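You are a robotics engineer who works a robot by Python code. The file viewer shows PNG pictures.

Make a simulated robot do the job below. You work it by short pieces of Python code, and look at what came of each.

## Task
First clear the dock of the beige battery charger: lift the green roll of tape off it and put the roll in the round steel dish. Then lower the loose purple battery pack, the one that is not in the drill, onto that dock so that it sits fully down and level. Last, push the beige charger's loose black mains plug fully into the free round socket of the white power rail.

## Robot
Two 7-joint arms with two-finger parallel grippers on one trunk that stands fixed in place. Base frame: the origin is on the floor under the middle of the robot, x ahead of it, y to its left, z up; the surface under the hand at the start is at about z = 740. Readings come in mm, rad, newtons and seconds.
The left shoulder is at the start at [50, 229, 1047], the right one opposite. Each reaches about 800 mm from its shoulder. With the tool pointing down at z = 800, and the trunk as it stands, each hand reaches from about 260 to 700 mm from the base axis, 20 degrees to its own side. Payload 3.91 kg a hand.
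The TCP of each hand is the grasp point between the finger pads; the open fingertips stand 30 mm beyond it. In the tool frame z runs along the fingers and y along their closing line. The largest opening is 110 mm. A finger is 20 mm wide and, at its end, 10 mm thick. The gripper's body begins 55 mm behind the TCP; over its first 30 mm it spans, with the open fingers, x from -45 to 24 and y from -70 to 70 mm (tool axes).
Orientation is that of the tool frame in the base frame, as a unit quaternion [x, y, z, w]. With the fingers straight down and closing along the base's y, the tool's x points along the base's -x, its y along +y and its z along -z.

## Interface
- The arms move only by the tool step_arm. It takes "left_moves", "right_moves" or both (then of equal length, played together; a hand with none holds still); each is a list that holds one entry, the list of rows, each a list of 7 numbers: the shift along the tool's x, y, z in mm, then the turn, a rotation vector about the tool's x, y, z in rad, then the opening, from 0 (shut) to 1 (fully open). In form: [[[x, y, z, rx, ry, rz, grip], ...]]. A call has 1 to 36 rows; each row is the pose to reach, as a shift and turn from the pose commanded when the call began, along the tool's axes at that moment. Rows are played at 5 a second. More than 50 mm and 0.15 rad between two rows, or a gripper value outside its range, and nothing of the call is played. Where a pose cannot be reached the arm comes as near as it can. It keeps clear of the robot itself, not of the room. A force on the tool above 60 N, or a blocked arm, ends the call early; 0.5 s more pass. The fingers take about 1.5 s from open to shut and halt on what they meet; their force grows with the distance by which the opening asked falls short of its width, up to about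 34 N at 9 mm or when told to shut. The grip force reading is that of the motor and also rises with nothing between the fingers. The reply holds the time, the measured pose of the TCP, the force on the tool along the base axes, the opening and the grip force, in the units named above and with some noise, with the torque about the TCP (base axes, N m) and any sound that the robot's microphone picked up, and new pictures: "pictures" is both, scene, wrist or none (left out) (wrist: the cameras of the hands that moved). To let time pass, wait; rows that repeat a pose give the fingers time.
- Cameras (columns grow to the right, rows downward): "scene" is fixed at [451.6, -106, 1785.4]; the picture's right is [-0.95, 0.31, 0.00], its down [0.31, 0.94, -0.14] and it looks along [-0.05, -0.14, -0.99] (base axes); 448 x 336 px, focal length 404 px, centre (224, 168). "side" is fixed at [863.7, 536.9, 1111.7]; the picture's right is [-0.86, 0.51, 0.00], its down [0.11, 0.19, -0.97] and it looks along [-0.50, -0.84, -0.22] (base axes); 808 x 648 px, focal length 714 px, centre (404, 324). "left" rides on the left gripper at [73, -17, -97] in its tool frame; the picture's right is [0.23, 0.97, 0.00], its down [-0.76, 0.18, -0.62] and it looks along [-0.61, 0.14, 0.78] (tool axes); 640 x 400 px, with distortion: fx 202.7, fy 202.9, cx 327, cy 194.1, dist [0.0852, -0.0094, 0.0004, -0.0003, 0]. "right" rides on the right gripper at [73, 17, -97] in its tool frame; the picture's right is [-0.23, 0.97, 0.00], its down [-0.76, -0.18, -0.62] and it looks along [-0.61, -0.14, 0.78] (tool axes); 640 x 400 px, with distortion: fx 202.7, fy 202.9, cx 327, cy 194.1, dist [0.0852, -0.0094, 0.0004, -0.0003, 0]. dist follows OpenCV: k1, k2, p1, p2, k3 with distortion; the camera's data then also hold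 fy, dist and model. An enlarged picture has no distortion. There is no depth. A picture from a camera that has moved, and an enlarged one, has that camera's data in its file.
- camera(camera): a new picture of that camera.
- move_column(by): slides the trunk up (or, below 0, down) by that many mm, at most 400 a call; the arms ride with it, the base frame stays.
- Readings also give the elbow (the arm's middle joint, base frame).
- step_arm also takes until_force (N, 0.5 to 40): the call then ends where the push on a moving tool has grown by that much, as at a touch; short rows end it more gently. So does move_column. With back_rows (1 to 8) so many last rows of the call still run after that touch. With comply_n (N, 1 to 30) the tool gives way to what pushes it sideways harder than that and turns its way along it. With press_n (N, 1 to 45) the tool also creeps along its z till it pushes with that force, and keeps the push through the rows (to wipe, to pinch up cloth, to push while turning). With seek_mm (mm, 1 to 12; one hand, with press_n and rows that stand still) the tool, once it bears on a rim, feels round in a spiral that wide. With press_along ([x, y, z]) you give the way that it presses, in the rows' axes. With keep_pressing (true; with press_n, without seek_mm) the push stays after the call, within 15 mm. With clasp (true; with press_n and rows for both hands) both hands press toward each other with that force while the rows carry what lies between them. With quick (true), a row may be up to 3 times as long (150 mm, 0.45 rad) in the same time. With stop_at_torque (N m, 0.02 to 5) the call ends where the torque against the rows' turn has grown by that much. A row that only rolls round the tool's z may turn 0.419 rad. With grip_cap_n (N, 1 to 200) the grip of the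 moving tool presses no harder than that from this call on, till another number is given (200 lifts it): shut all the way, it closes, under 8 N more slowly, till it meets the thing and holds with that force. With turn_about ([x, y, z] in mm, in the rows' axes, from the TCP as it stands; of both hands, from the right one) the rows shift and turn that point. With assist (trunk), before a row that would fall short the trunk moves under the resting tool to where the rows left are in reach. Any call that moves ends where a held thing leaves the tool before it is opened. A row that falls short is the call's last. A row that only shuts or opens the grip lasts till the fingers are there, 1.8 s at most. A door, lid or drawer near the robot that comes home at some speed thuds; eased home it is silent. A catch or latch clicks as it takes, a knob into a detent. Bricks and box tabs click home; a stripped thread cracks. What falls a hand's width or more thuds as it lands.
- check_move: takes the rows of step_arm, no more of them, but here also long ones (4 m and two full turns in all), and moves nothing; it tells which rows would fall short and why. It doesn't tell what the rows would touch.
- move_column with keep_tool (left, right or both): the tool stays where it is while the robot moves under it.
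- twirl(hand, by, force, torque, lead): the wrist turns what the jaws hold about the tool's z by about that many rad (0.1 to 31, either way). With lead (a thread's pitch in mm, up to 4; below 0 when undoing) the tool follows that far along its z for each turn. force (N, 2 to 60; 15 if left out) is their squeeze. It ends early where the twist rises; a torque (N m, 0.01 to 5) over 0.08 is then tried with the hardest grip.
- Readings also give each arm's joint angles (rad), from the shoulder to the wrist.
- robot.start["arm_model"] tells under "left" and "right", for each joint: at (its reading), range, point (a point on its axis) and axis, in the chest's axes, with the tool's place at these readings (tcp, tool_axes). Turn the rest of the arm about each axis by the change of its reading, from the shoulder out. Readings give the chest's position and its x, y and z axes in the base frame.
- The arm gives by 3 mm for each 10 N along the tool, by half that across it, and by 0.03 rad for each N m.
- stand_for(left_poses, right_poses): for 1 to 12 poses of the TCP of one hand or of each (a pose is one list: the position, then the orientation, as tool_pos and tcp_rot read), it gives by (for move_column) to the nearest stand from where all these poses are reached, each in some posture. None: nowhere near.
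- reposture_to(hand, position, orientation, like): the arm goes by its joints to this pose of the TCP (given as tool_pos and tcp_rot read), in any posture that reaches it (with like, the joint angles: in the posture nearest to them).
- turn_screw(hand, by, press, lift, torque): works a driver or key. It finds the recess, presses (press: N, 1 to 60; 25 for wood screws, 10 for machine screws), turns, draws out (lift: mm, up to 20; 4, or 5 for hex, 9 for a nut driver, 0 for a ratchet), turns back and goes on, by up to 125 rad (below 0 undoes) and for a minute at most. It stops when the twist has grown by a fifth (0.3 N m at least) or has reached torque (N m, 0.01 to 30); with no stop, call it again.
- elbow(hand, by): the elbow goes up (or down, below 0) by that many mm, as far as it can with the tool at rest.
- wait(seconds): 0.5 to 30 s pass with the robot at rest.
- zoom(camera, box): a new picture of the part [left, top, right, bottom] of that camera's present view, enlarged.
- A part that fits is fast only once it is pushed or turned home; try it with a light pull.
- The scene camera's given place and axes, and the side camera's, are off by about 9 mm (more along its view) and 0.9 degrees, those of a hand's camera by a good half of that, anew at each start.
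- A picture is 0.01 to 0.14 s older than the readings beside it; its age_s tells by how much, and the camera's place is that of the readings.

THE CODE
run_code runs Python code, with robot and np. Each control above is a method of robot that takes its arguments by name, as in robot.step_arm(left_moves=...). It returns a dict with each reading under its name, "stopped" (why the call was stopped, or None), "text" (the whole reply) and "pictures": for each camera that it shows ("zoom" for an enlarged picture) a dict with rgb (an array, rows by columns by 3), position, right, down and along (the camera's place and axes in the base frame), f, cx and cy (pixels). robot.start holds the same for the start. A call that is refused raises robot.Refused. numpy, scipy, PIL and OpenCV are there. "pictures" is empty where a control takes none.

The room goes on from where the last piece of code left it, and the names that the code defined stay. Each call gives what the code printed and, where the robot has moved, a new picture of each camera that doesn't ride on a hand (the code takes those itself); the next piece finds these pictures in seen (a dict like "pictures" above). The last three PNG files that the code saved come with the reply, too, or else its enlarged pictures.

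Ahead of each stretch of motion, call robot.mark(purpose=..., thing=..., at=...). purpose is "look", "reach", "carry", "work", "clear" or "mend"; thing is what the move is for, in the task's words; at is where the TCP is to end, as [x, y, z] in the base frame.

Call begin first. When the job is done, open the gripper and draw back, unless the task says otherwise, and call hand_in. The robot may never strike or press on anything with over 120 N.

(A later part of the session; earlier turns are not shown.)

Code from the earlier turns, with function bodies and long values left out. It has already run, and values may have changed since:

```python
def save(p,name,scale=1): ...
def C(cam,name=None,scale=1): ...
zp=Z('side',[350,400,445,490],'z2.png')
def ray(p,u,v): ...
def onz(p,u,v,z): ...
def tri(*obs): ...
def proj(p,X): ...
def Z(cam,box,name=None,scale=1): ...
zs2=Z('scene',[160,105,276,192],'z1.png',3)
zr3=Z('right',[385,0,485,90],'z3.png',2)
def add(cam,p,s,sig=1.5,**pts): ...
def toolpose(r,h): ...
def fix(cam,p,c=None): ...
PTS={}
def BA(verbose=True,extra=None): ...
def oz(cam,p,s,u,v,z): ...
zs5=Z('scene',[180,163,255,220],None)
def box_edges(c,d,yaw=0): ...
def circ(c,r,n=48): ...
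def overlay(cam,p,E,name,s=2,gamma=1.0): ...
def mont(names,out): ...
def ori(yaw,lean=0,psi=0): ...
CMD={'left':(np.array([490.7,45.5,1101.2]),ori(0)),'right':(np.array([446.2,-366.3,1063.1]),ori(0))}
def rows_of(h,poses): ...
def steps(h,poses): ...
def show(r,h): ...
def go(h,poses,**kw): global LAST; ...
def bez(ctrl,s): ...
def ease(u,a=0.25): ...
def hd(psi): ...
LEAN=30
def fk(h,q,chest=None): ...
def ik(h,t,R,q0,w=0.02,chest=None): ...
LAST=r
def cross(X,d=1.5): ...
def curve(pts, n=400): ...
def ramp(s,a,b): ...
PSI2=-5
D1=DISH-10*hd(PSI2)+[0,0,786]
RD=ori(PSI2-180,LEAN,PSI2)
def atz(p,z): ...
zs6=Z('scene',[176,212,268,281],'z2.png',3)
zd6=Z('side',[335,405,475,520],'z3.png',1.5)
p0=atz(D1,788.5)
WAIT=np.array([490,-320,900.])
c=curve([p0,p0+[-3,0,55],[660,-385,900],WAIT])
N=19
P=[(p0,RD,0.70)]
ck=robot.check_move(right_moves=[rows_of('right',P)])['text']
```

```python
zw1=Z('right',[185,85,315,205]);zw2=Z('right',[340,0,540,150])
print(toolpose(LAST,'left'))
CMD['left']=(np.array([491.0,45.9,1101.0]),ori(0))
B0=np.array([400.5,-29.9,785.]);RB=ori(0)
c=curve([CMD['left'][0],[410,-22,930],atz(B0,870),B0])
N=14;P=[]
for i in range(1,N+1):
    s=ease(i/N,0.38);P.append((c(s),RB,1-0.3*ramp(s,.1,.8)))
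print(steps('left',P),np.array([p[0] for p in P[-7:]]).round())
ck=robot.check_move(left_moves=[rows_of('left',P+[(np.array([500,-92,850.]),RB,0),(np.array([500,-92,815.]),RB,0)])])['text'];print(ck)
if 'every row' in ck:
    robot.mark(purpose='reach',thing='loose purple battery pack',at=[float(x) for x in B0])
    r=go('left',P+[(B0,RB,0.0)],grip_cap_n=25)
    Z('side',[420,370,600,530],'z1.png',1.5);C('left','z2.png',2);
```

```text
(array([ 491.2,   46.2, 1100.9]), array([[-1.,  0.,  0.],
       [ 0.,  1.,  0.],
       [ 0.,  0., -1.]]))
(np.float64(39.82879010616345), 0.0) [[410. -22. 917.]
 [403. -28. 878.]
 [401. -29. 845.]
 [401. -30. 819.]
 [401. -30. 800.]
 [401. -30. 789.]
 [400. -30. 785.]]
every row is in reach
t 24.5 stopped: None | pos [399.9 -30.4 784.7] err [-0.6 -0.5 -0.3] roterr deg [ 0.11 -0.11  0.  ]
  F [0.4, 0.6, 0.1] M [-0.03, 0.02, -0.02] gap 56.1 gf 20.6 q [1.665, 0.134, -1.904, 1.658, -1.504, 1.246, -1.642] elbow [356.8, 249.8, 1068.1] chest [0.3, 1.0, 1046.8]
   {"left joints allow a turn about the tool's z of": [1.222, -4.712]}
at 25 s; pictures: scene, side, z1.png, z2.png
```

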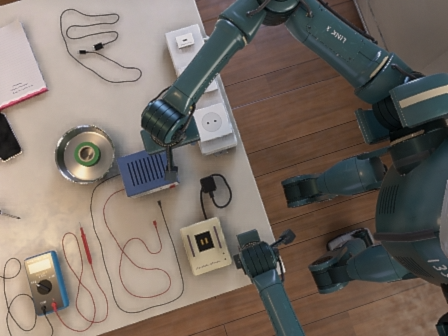

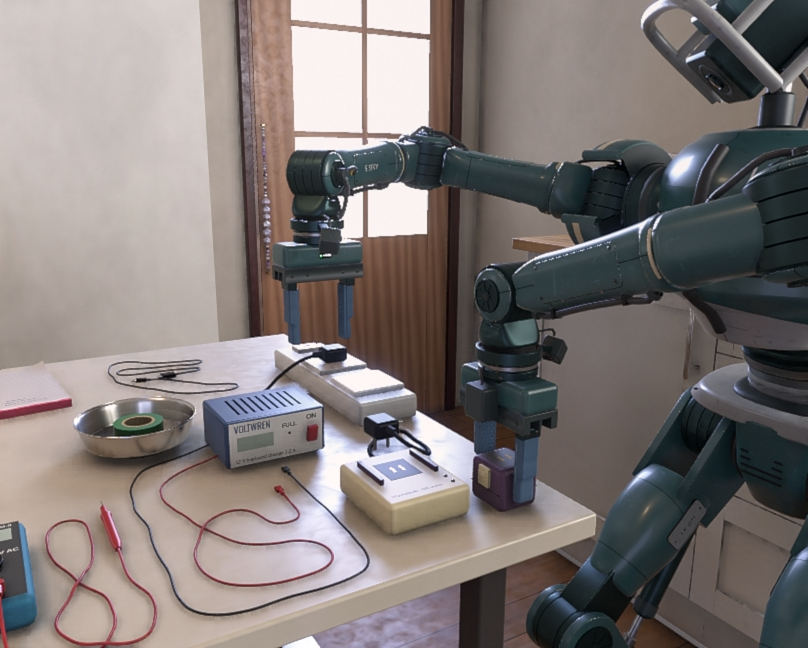

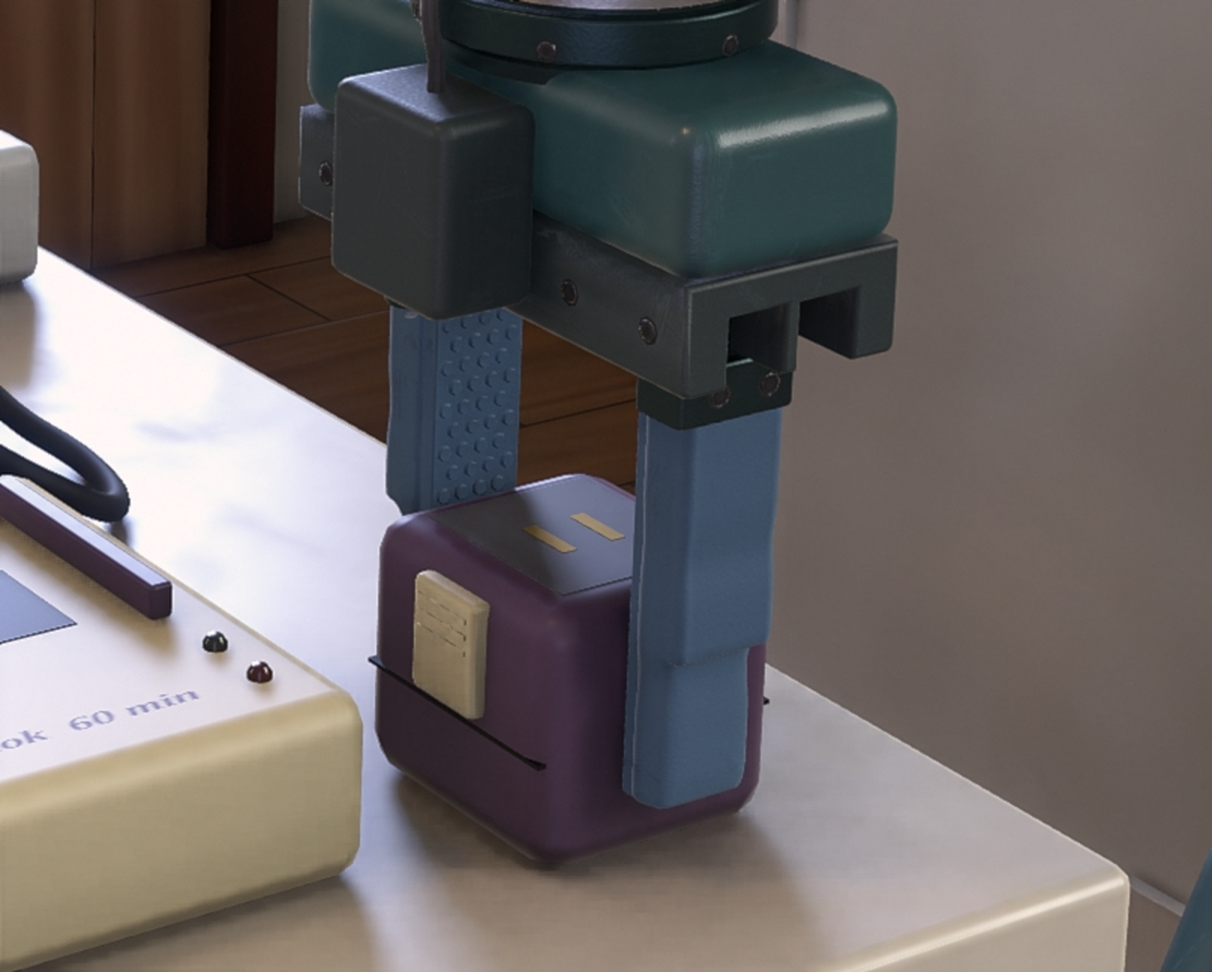

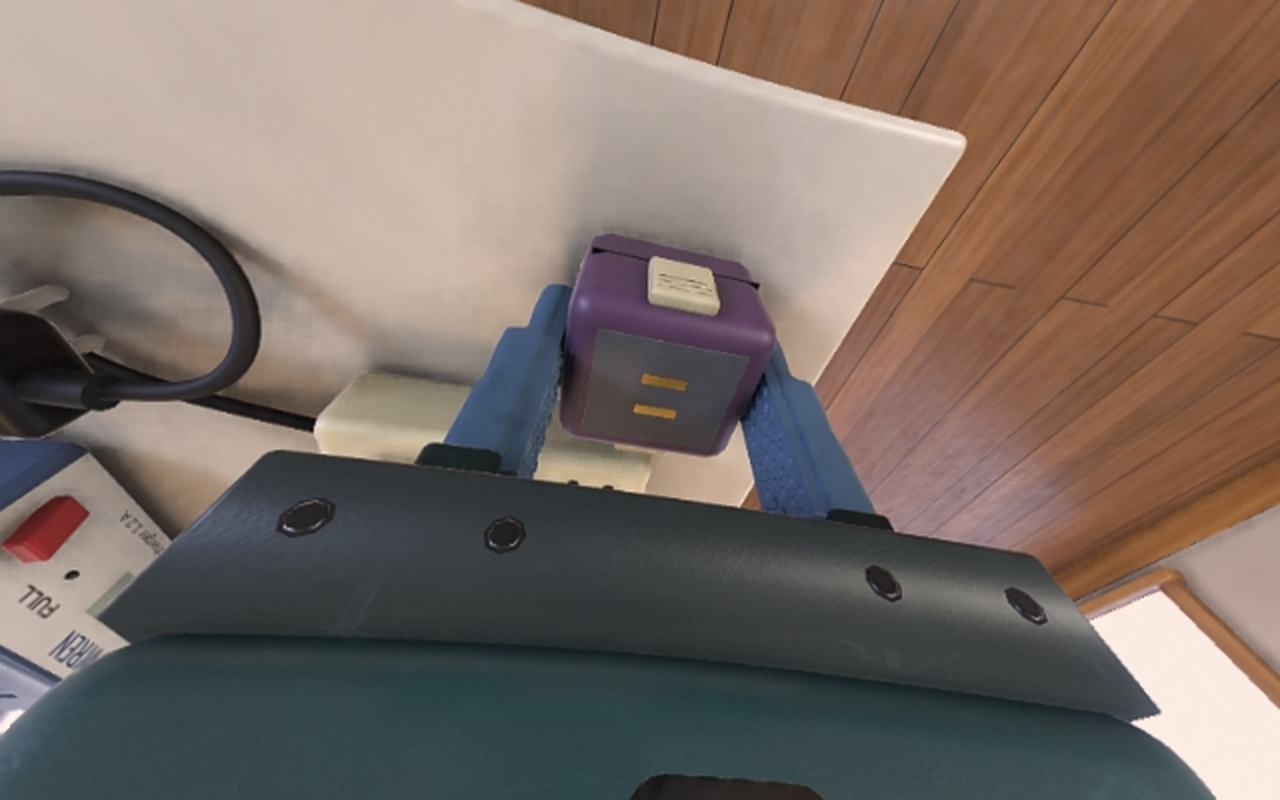

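```python
zlp=Z('left',[0,120,110,230])
DK=np.array([500.4,-92.2,820.])
c=curve([B0,atz(B0,835),[430,-48,858],[485,-83,858],atz(DK,848),atz(DK,829)])
N=13;P=[(c(ease(i/N,0.35)),RB,0.0) for i in range(1,N+1)]
print(steps('left',P),np.array([p[0] for p in P]).round())
robot.mark(purpose='carry',thing='loose purple battery pack',at=[float(x) for x in DK])
r=go('left',P)
zq=Z('side',[325,380,485,530]);zq2=Z('left',[230,70,450,250])
t,R=toolpose(r,'left')
E=box_edges(t+[0.6,0,-20.2],[52,56,50])+box_edges([500.55,-92.15,774.6],[52,56,0])
overlay('side',zq,E,'z1.png',1.5);overlay('left',zq2,E,'z2.png',2)
```

```text
(np.float64(22.110587940598435), 0.0) [[401. -30. 787.]
 [401. -30. 795.]
 [401. -30. 807.]
 [404. -32. 824.]
 [412. -37. 843.]
 [428. -47. 853.]
 [446. -58. 857.]
 [465. -70. 858.]
 [483. -82. 856.]
 [496. -90. 850.]
 [500. -92. 839.]
 [500. -92. 831.]
 [500. -92. 829.]]
t 27.5 stopped: None | pos [499.7 -93.8 829.3] err [-0.7 -1.6  0.3] roterr deg [ 0.11 -0.11  0.11]
  F [0.1, 0.1, -2.4] M [0.02, 0.0, 0.02] gap 56.1 gf 20.6 q [1.642, -0.143, -1.801, 1.005, -1.384, 1.408, -2.016] elbow [354.1, 164.4, 1063.3] chest [0.4, 0.9, 1046.8]
   {"left joints allow a turn about the tool's z of": [0.873, -5.236]}
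at 27 s; pictures: scene, side, z1.png, z2.png
```

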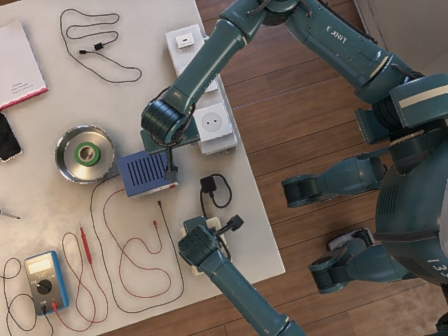

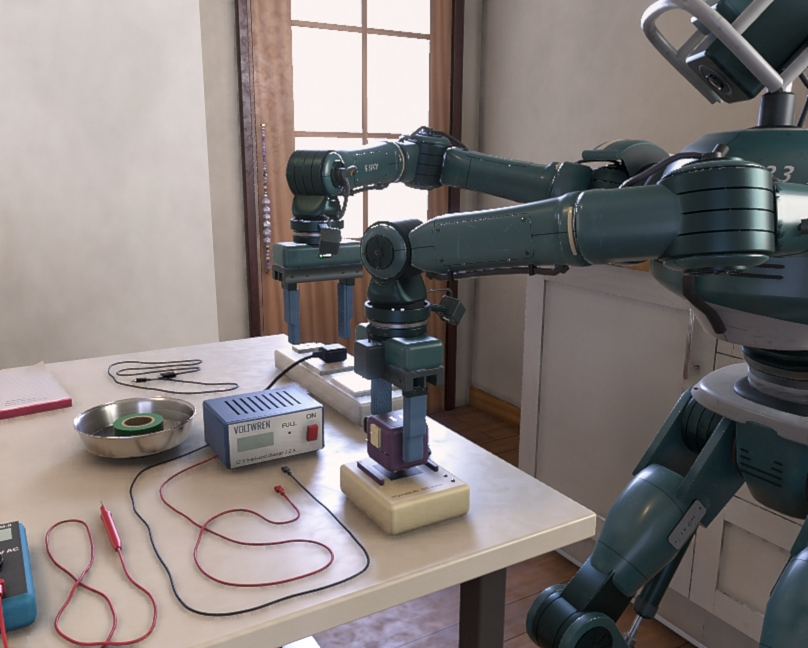

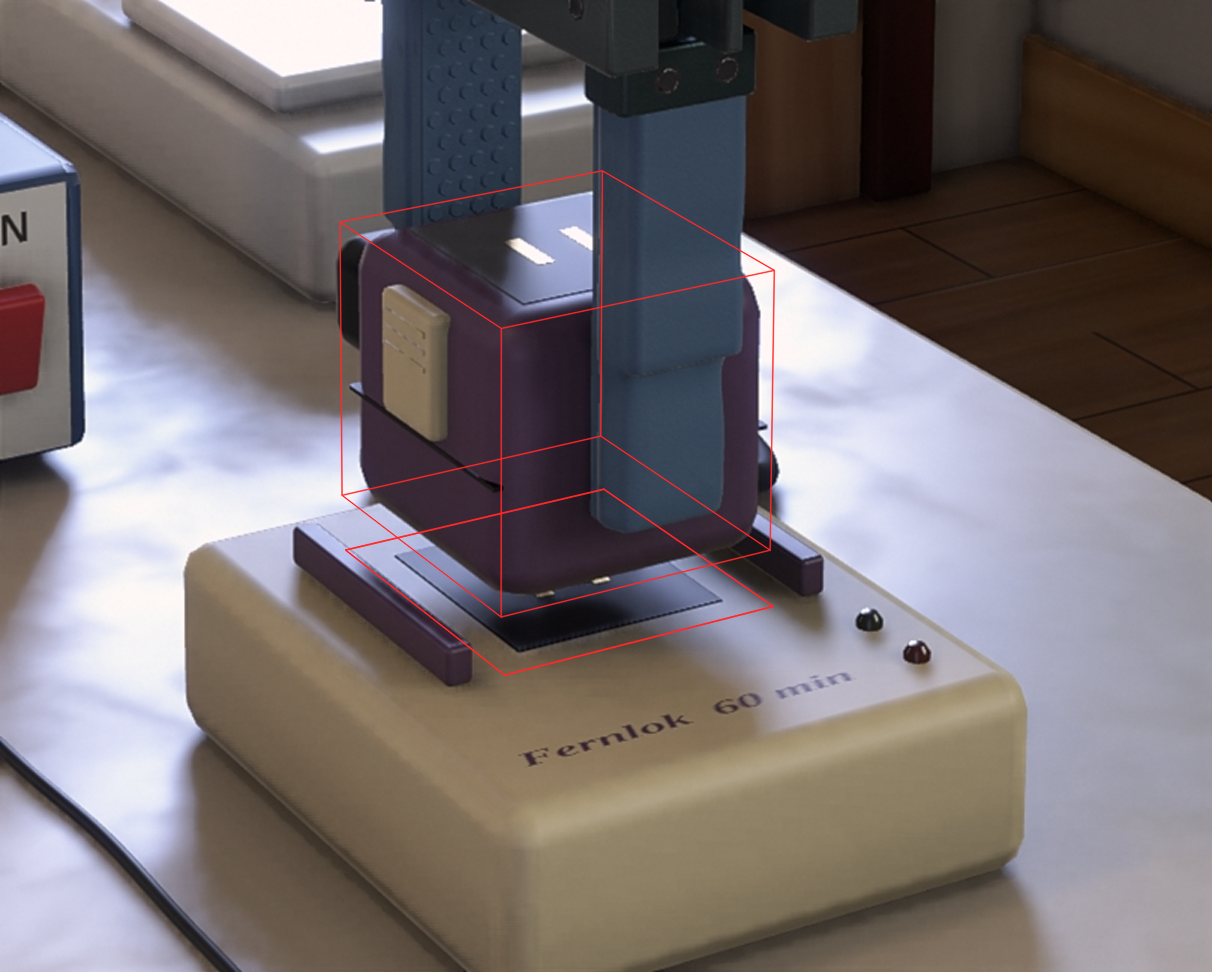

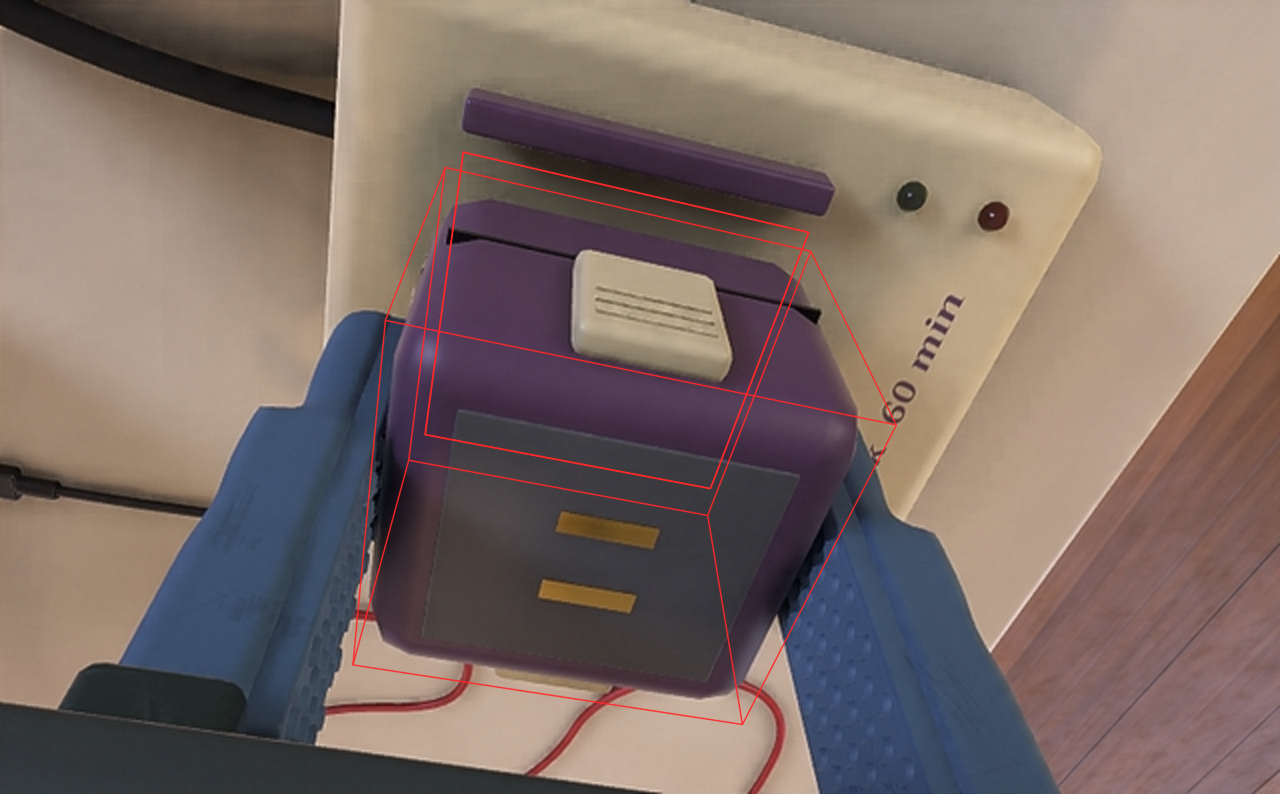

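```python
DK=np.array([500.5,-91.1,819.5])
robot.mark(purpose='carry',thing='loose purple battery pack',at=[float(x) for x in DK])
P=[(atz(DK,z),RB,0.0) for z in (825.5,822.5,820.5,819,817.5,816,814.5)]
r=go('left',P,until_force=6)
zq=Z('side',[325,380,485,530]);zq2=Z('left',[230,70,450,250])
E=box_edges([500.55,-92.15,799.6],[52,56,50])
overlay('side',zq,E,'z1.png',1.5);overlay('left',zq2,E,'z2.png',2)
```

```text
t 29.3 stopped: stopped in row 7 (left hand): the force on the tool changed by as much as was asked; the commanded pose now lies on the row's line, as far along as the tool got | pos [500.5 -91.6 819.8] err [ 0.  -0.5  5.3] roterr deg [ 0.   -0.11  0.11]
  F [-0.5, -0.1, 0.3] M [-0.04, 0.0, 0.01] gap 56.1 gf 20.4 q [1.627, -0.141, -1.81, 1.005, -1.393, 1.395, -2.016] elbow [352.7, 165.1, 1057.0] chest [0.3, 1.0, 1046.8]
   {"left joints allow a turn about the tool's z of": [0.873, -5.061], 'stopped in row 7 (left hand)': "the force on the tool changed by as much as was asked; the commanded pose now lies on the row's line, as far along as the tool got"}
at 29 s; pictures: scene, side, z1.png, z2.png
```

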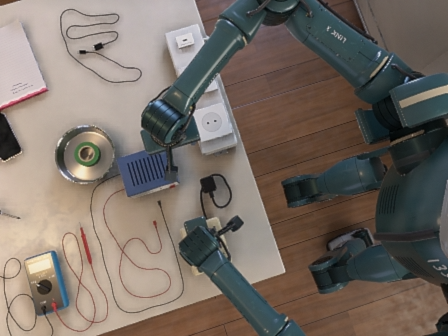

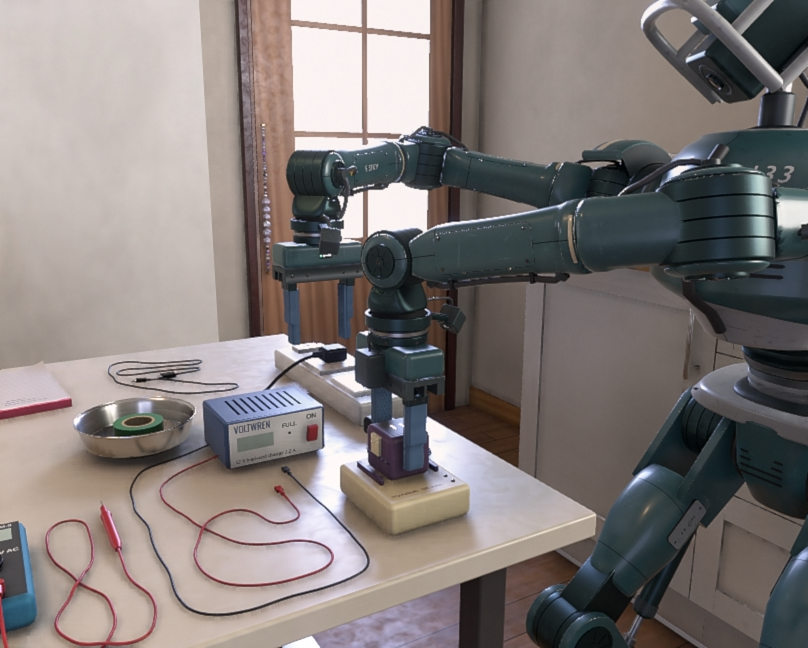

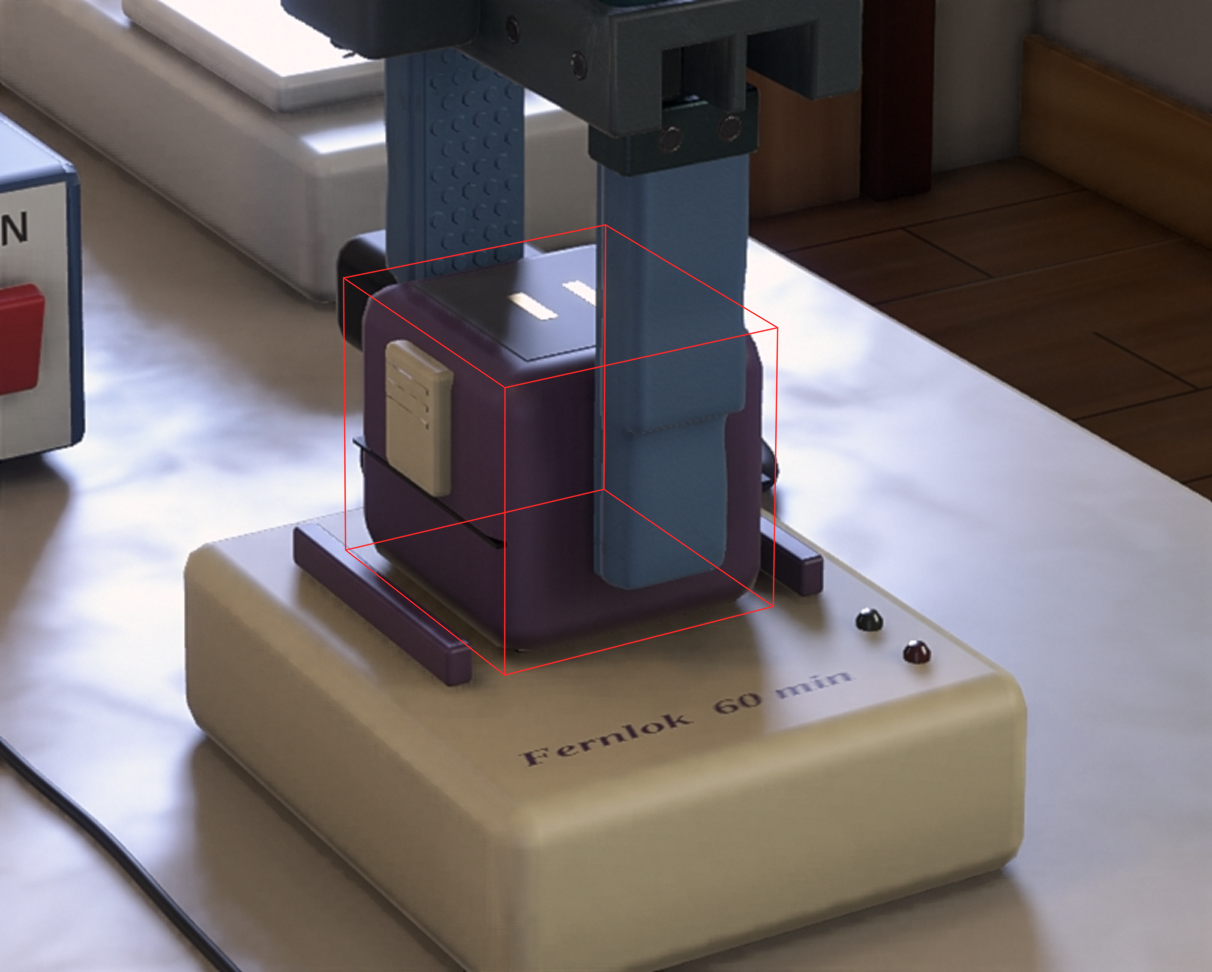

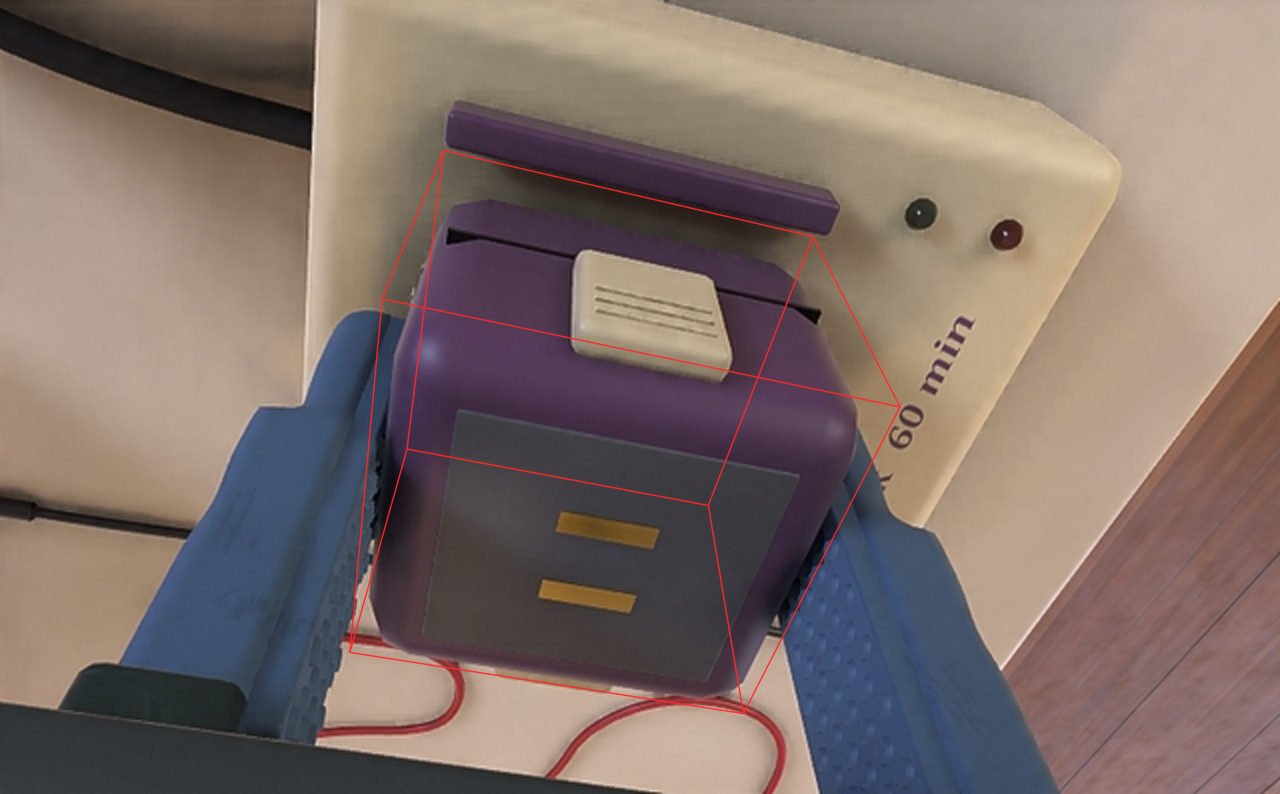

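```python
p0=atz(DK,819.6);CMD['left']=(p0,RB)
PARK=np.array([430,70,940.])
c=curve([p0,atz(p0,880),[480,-45,925],PARK])
N=11;P=[(p0,RB,0.72)]
for i in range(1,N+1):
    s=ease(i/N,0.35);P.append((c(s),RB,0.72+0.28*ramp(s,.0,.7)))
print(steps('left',P))
robot.mark(purpose='clear',thing='loose purple battery pack',at=[float(x) for x in PARK])
r=go('left',P)
zs7=Z('scene',[160,165,290,280],'z1.png',3)
E=sum([cross(X) for X in PTS.values()],[])
overlay('right',zw1,E,'z2.png',2)
PL=np.array([448.6,-223.3,769.7])
E=box_edges(PL,[36,38,22])
for sx in(-1,1): E+=[(PL+[9.5*sx,0,-11],PL+[9.5*sx,0,-30])]
overlay('left',zlp,E,'z3.png',2,0.7)
```

```text
(np.float64(34.35811576749921), 0.0)
t 32.6 stopped: None | pos [429.8  70.9 939.5] err [-0.2  0.9 -0.5] roterr deg [ 0.   -0.11  0.11]
  F [0.6, 0.5, 0.2] M [0.0, -0.02, -0.01] gap 110.2 gf 0.0 q [1.892, 0.468, -1.698, 1.759, -1.288, 1.536, -1.871] elbow [324.4, 351.7, 1131.6] chest [0.3, 1.0, 1046.6]
   {"left joints allow a turn about the tool's z of": [1.047, -5.411]}
at 33 s; pictures: scene, side, z1.png, z2.png, z3.png
```

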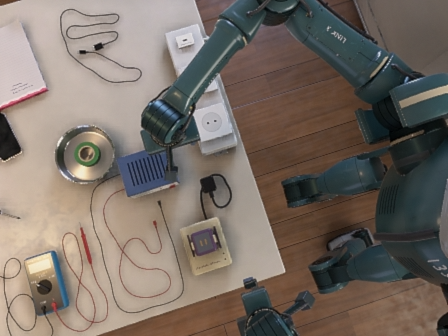

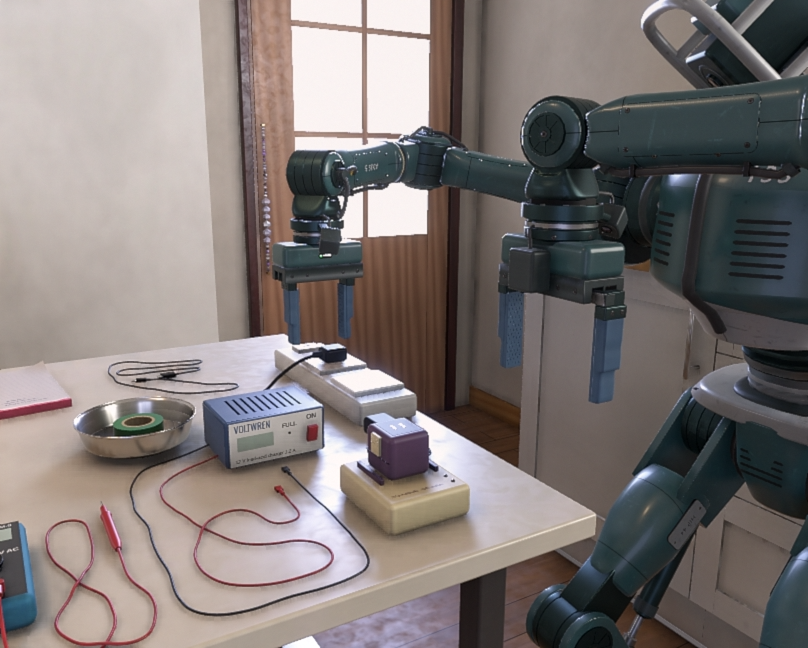

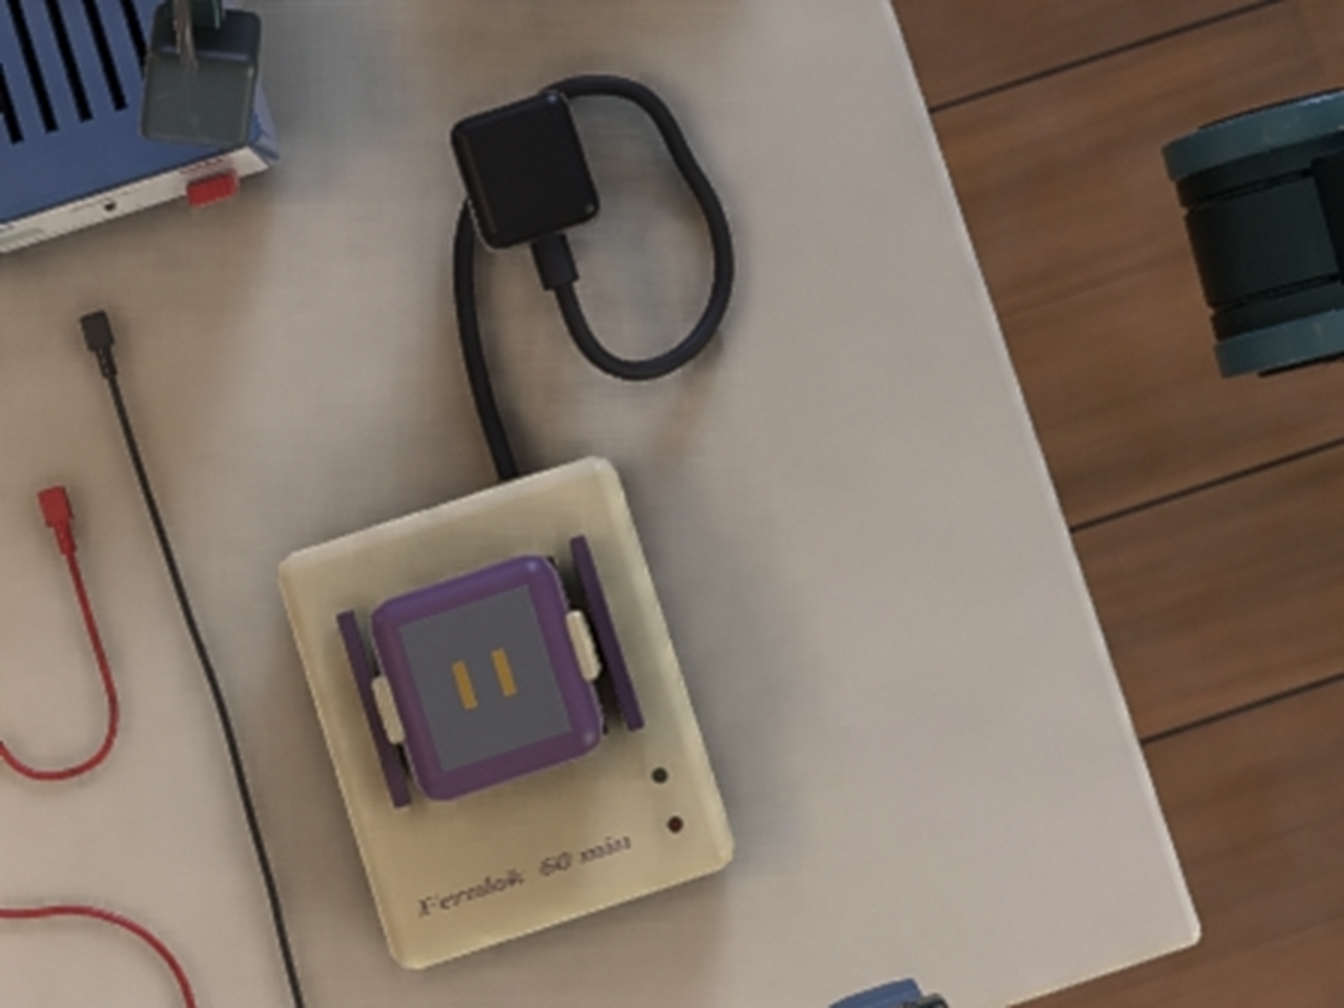

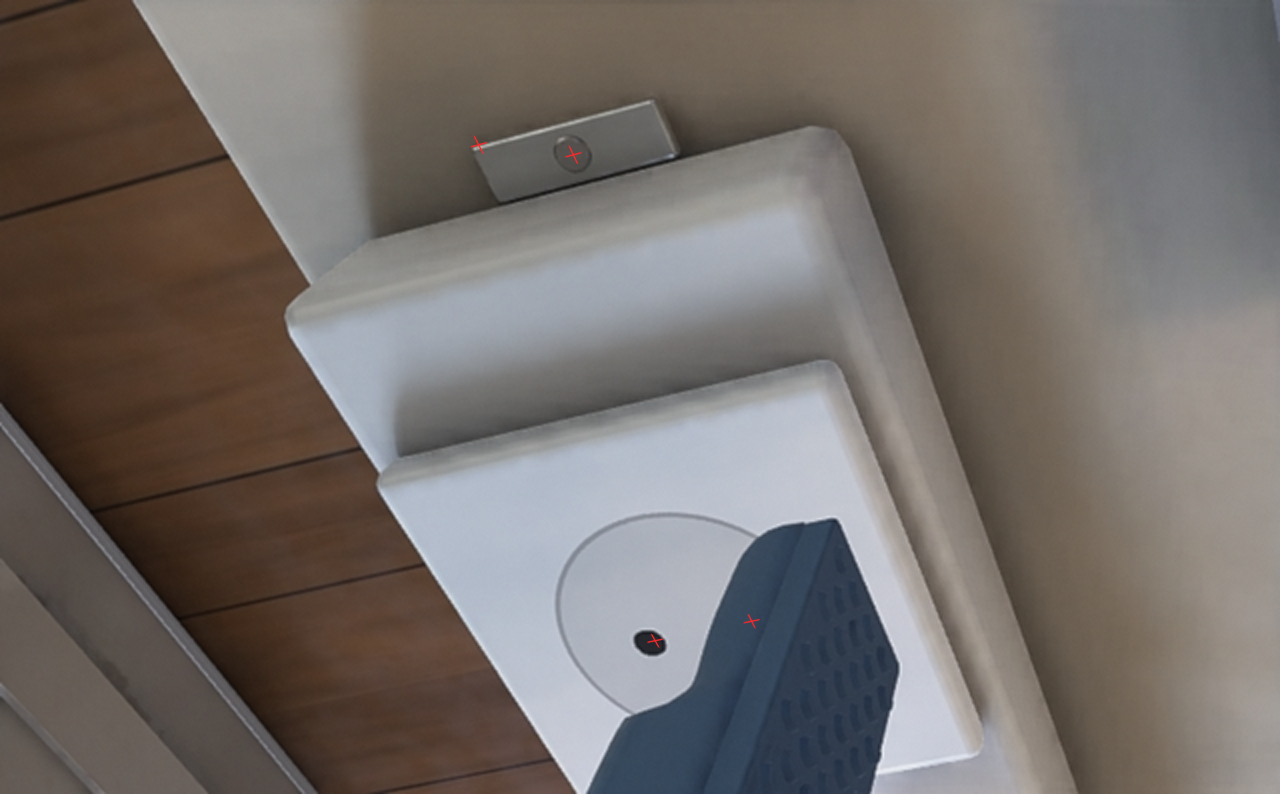

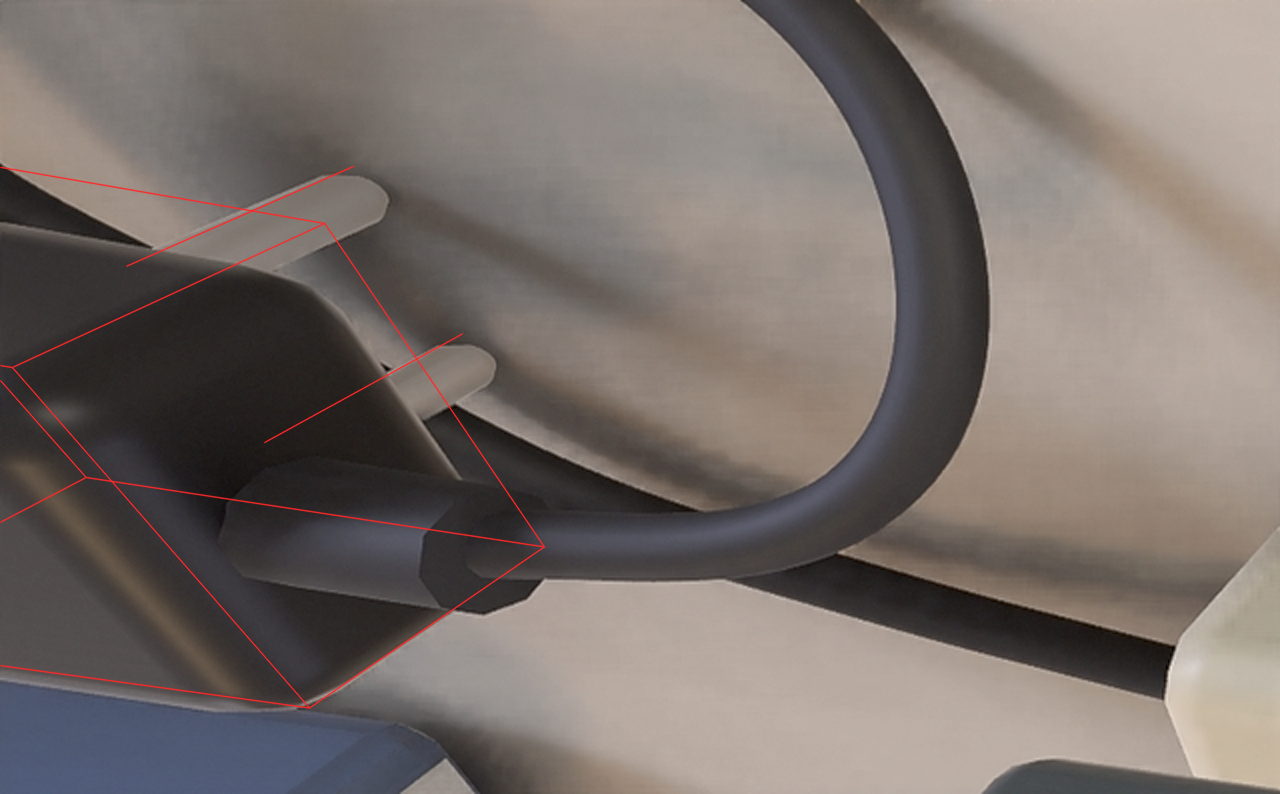

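```python
add('left',zq2,2,2.5,Lg=(921,214),Lr=(1006,235))
add('right',zw1,2,2,h2=(650,643),tabs=(573,152),tabc=(472,148))
add('left',zlp,2,6,pinm=(383,193),pinp=(492,358))
add('side',zd6,1.5,1.5,pinp=(354,387),pinm=(461,362),c1=(505,548),c2=(578,530),d1=(331,513),d2=(492,637),d3=(757,571),d4=(588,452))
add('scene',zs6,3,2,d1=(264,342),d2=(341,592),d3=(567,518),d4=(488,269))
BA()
PL=(PTS['pinm']+PTS['pinp'])/2+[0,0,30];print(PL)
print('batt',oz('scene',zs7,3,464,685,825),oz('scene',zs7,3,504,673,825))
print('plug top',tri((fix('side',zp),287,137),(fix('right',zr3),528/2,517/2),(fix('scene',zs2),558/3,917/3)))
E=box_edges(PL,[36,38,22])
for sx in(-1,1): E+=[(PL+[9.5*sx,0,-11],PL+[9.5*sx,0,-30])]
overlay('scene',zs5,E,'z1.png',3,0.6);overlay('right',zr3,E,'z2.png',2,0.6)
overlay('right',zw2,sum([cross(X) for X in PTS.values()],[]),'z3.png',2)
```

```text
scene [ 1.62 -4.22  6.93] [ 0.07  0.2  -0.24] sd [3.86 4.26 1.02]
side [-2.73  3.15 -4.88] [-0.1  -0.11 -0.34] sd [1.25 1.27 1.16]
left [ 0.02 -0.84  7.3 ] [-0.5  -0.66  0.26] sd [0.31 0.36 0.46]
right [-2.5  -1.57  5.46] [0.12 0.06 0.07] sd [0.46 0.37 0.39]
Lg [464.97 -50.24 775.8 ] [0.27 0.26 0.41]
Lr [465.03 -36.16 775.83] [0.28 0.27 0.41]
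b1 [406.47 -29.91 790.64] [0.34 0.35 0.48]
b2 [395.36 -29.88 790.55] [0.35 0.37 0.49]
c1 [506.19 -92.23 775.7 ] [0.22 0.24 0.41]
c2 [495.19 -92.17 775.76] [0.23 0.25 0.41]
d1 [ 520.19 -114.    775.25] [0.28 0.35 0.43]
d2 [520.35 -70.75 775.38] [0.3  0.35 0.44]
d3 [480.91 -70.64 775.28] [0.31 0.36 0.44]
d4 [ 480.8  -113.88  775.31] [0.28 0.36 0.43]
dish [ 719.31 -391.85  752.58] [1.05 0.77 1.93]
full [ 564.32 -249.49  776.37] [0.26 0.35 0.5 ]
h1 [ 401.61 -370.65  784.58] [0.36 0.3  0.81]
h2 [ 382.5  -370.56  784.58] [0.37 0.3  0.76]
p1 [418.61 -49.73 790.22] [0.31 0.35 0.44]
p2 [418.9  -10.23 790.3 ] [0.34 0.37 0.45]
p3 [383.23 -10.12 790.28] [0.42 0.44 0.45]
p4 [382.8  -49.41 790.18] [0.39 0.43 0.45]
pinm [ 440.17 -221.11  740.54] [0.41 0.63 0.58]
pinp [ 459.13 -220.87  740.53] [0.42 0.67 0.58]
sA [ 539.92 -330.41  803.16] [0.31 0.28 0.43]
sB [ 540.33 -270.94  803.12] [0.21 0.19 0.42]
sC [ 619.95 -330.8   803.14] [0.32 0.35 0.44]
sD [ 620.44 -271.15  803.06] [0.26 0.28 0.44]
spade [ 582.21 -220.63  743.7 ] [0.26 0.31 0.67]
tabc [ 375.2  -290.78  743.01] [0.32 0.34 0.62]
tabs [ 392.38 -295.11  745.06] [0.32 0.33 0.94]
tape [500.6  -90.24 794.15] [0.28 0.26 0.44]
resid side sA [-2.19 -0.71]
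resid side sB [1.72 1.25]
resid left lfmm [0.12 2.05]
resid left lfmp [-1.56  1.79]
resid right rfpp [-5.07 -0.41]
resid right rfmp [-4.55  1.21]
resid side lfpm [2.23 0.05]
resid side k2 [2.38 2.05]
resid left Lg [ 2.44 -5.6 ]
resid left Lr [ 3.59 -5.28]
[ 449.65 -220.99  770.54]
batt [506.15 -91.77 825.  ] [495.11 -91.46 825.  ]
plug top (array([ 448.28, -223.42,  780.92]), [0.4, 0.8, 0.7])
at 33 s; pictures: z1.png, z2.png, z3.png
```

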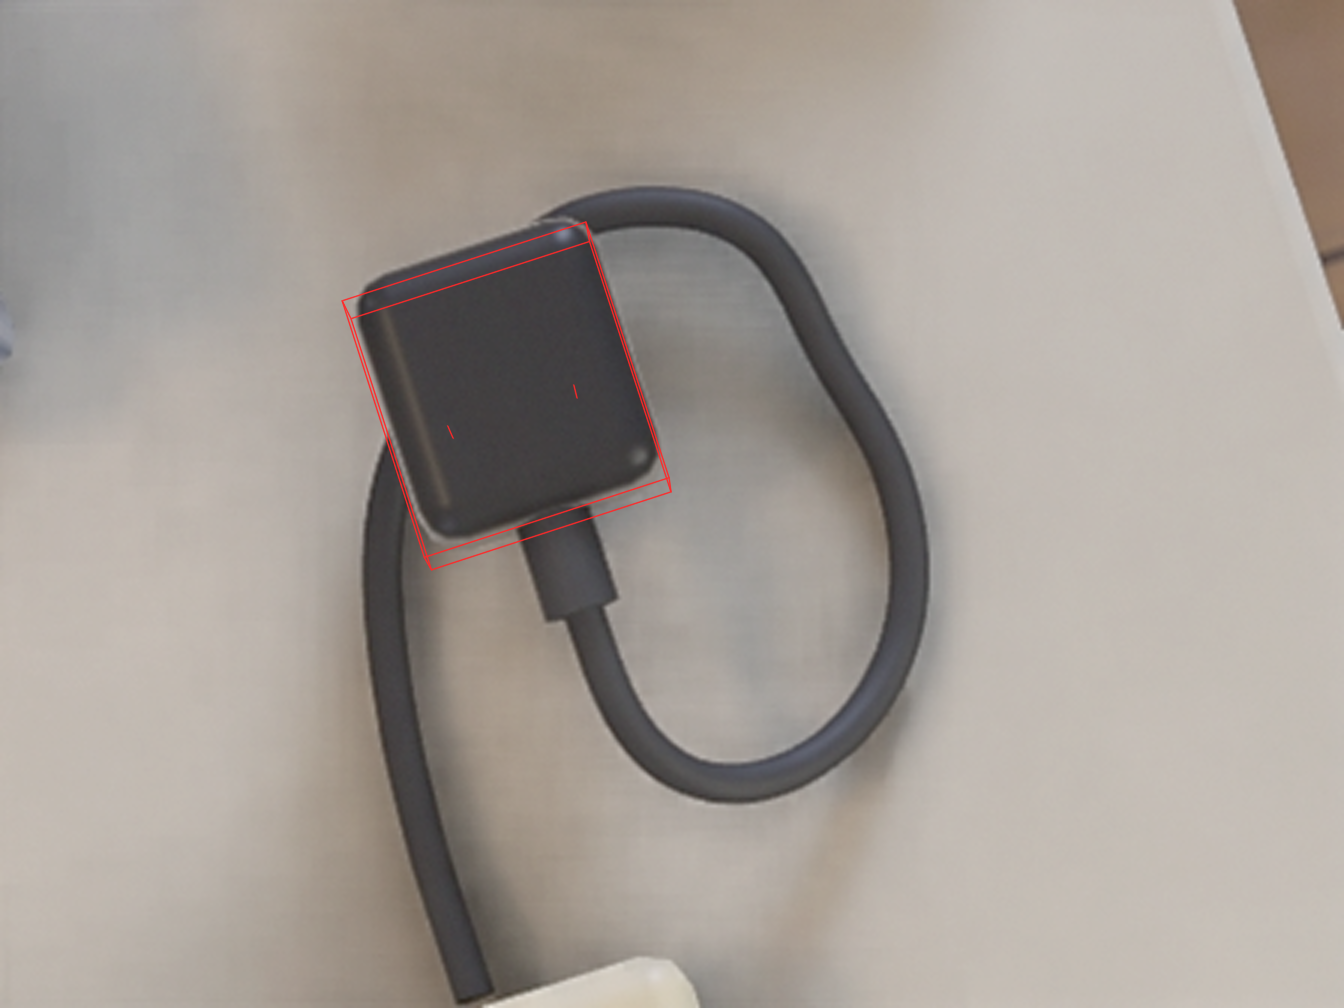

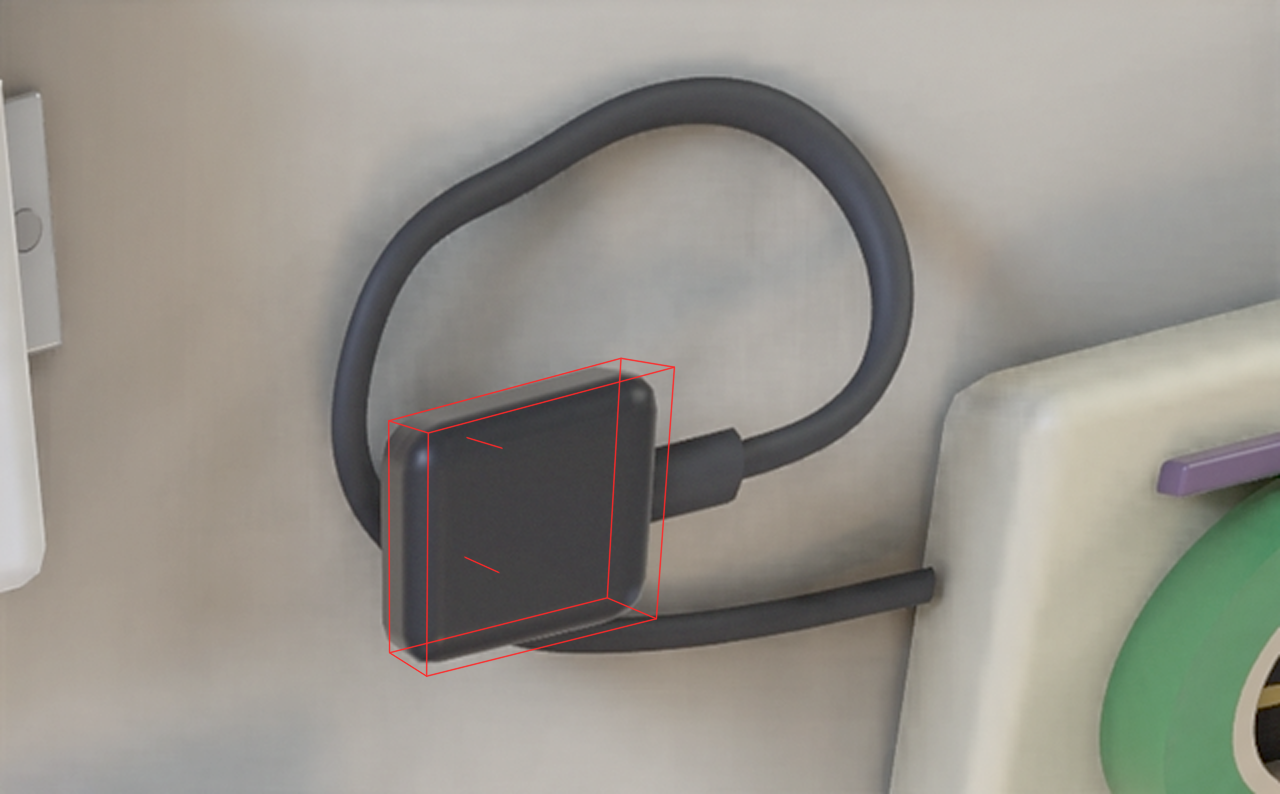

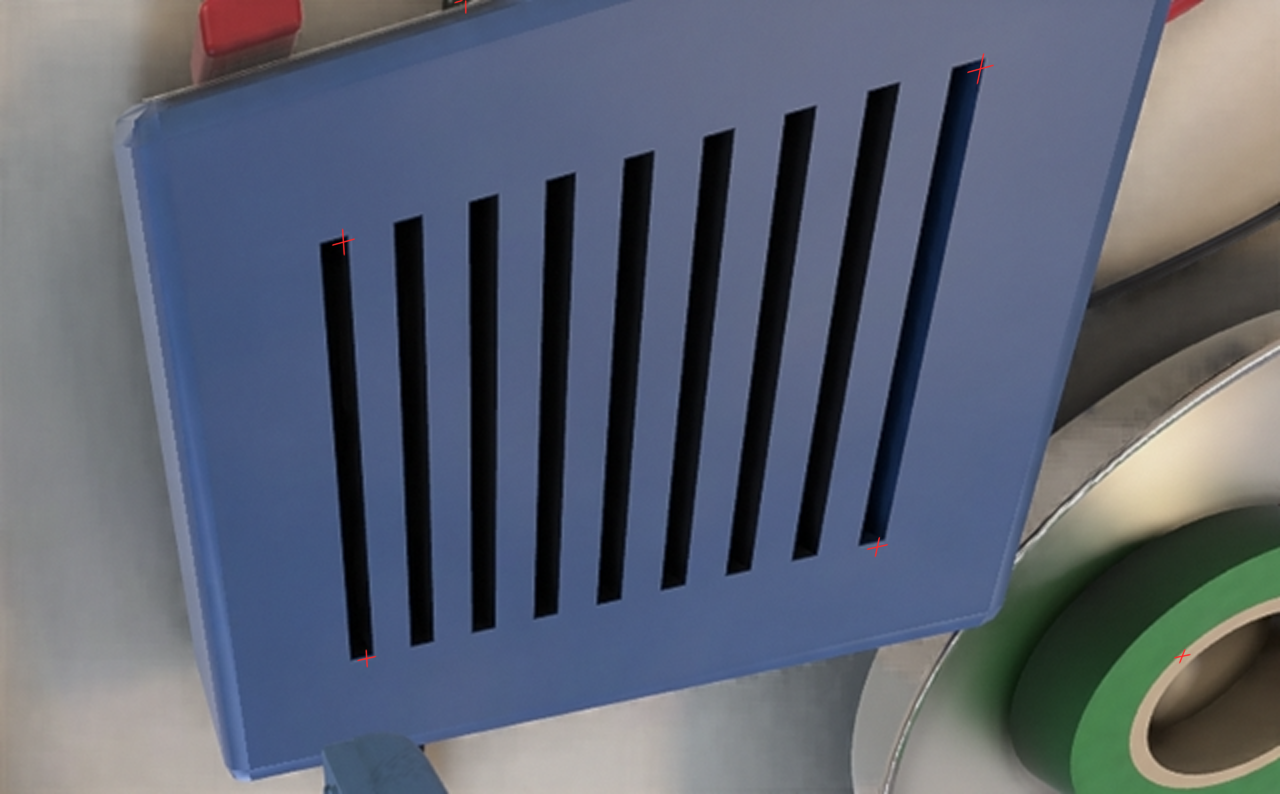

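```python
RP=ori(-90);GP=np.array([448.8,-222.9,793.])
c=curve([CMD['right'][0],[455,-237,885],atz(GP,845),GP])
N=10;P=[]
for i in range(1,N+1):
    s=ease(i/N,0.4);P.append((c(s),RP,0.56-0.05*ramp(s,0,.3)))
print(steps('right',P),np.array([p[0] for p in P]).round())
ck=robot.check_move(right_moves=[rows_of('right',P+[(atz(GP,850),RP,0),(np.array([392,-371,850.]),RP,0),(np.array([392,-371,810.]),RP,0)])])['text'];print(ck)
if 'every row' in ck:
    robot.mark(purpose='reach',thing='loose black mains plug',at=[float(x) for x in GP])
    r=go('right',P)
    zg=Z('right',[265,110,395,215])
    PL=np.array([448.7,-222.9,770.3])
    def plugE(PL):
        E=box_edges(PL,[36,38,22])
        for sx in(-1,1): E+=[(PL+[9.5*sx,0,-11],PL+[9.5*sx,0,-30])]
        return E
    overlay('right',zg,plugE(PL),'z1.png',2,0.6);C('right','z2.png',2)
```

```text
(np.float64(29.763227870884275), 2.220446049250313e-16) [[ 489. -317.  899.]
 [ 484. -306.  897.]
 [ 477. -290.  894.]
 [ 467. -266.  887.]
 [ 457. -241.  876.]
 [ 450. -227.  852.]
 [ 449. -224.  827.]
 [ 449. -223.  808.]
 [ 449. -223.  797.]
 [ 449. -223.  793.]]
every row is in reach
t 34.9 stopped: None | pos [ 450.4 -221.5  791.7] err [ 1.6  1.4 -1.3] roterr deg [ 0.08 -0.08 -0.16]
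  F [0.5, -0.1, 0.3] M [-0.02, 0.0, -0.02] gap 55.9 gf 0.0 q [1.733, 0.831, -1.99, 1.827, -1.539, 1.257, -0.599] elbow [270.8, -447.6, 1074.0] chest [0.4, 1.0, 1046.6]
   {"right joints allow a turn about the tool's z of": [3.491, -2.269]}
at 35 s; pictures: scene, side, z1.png, z2.png
```

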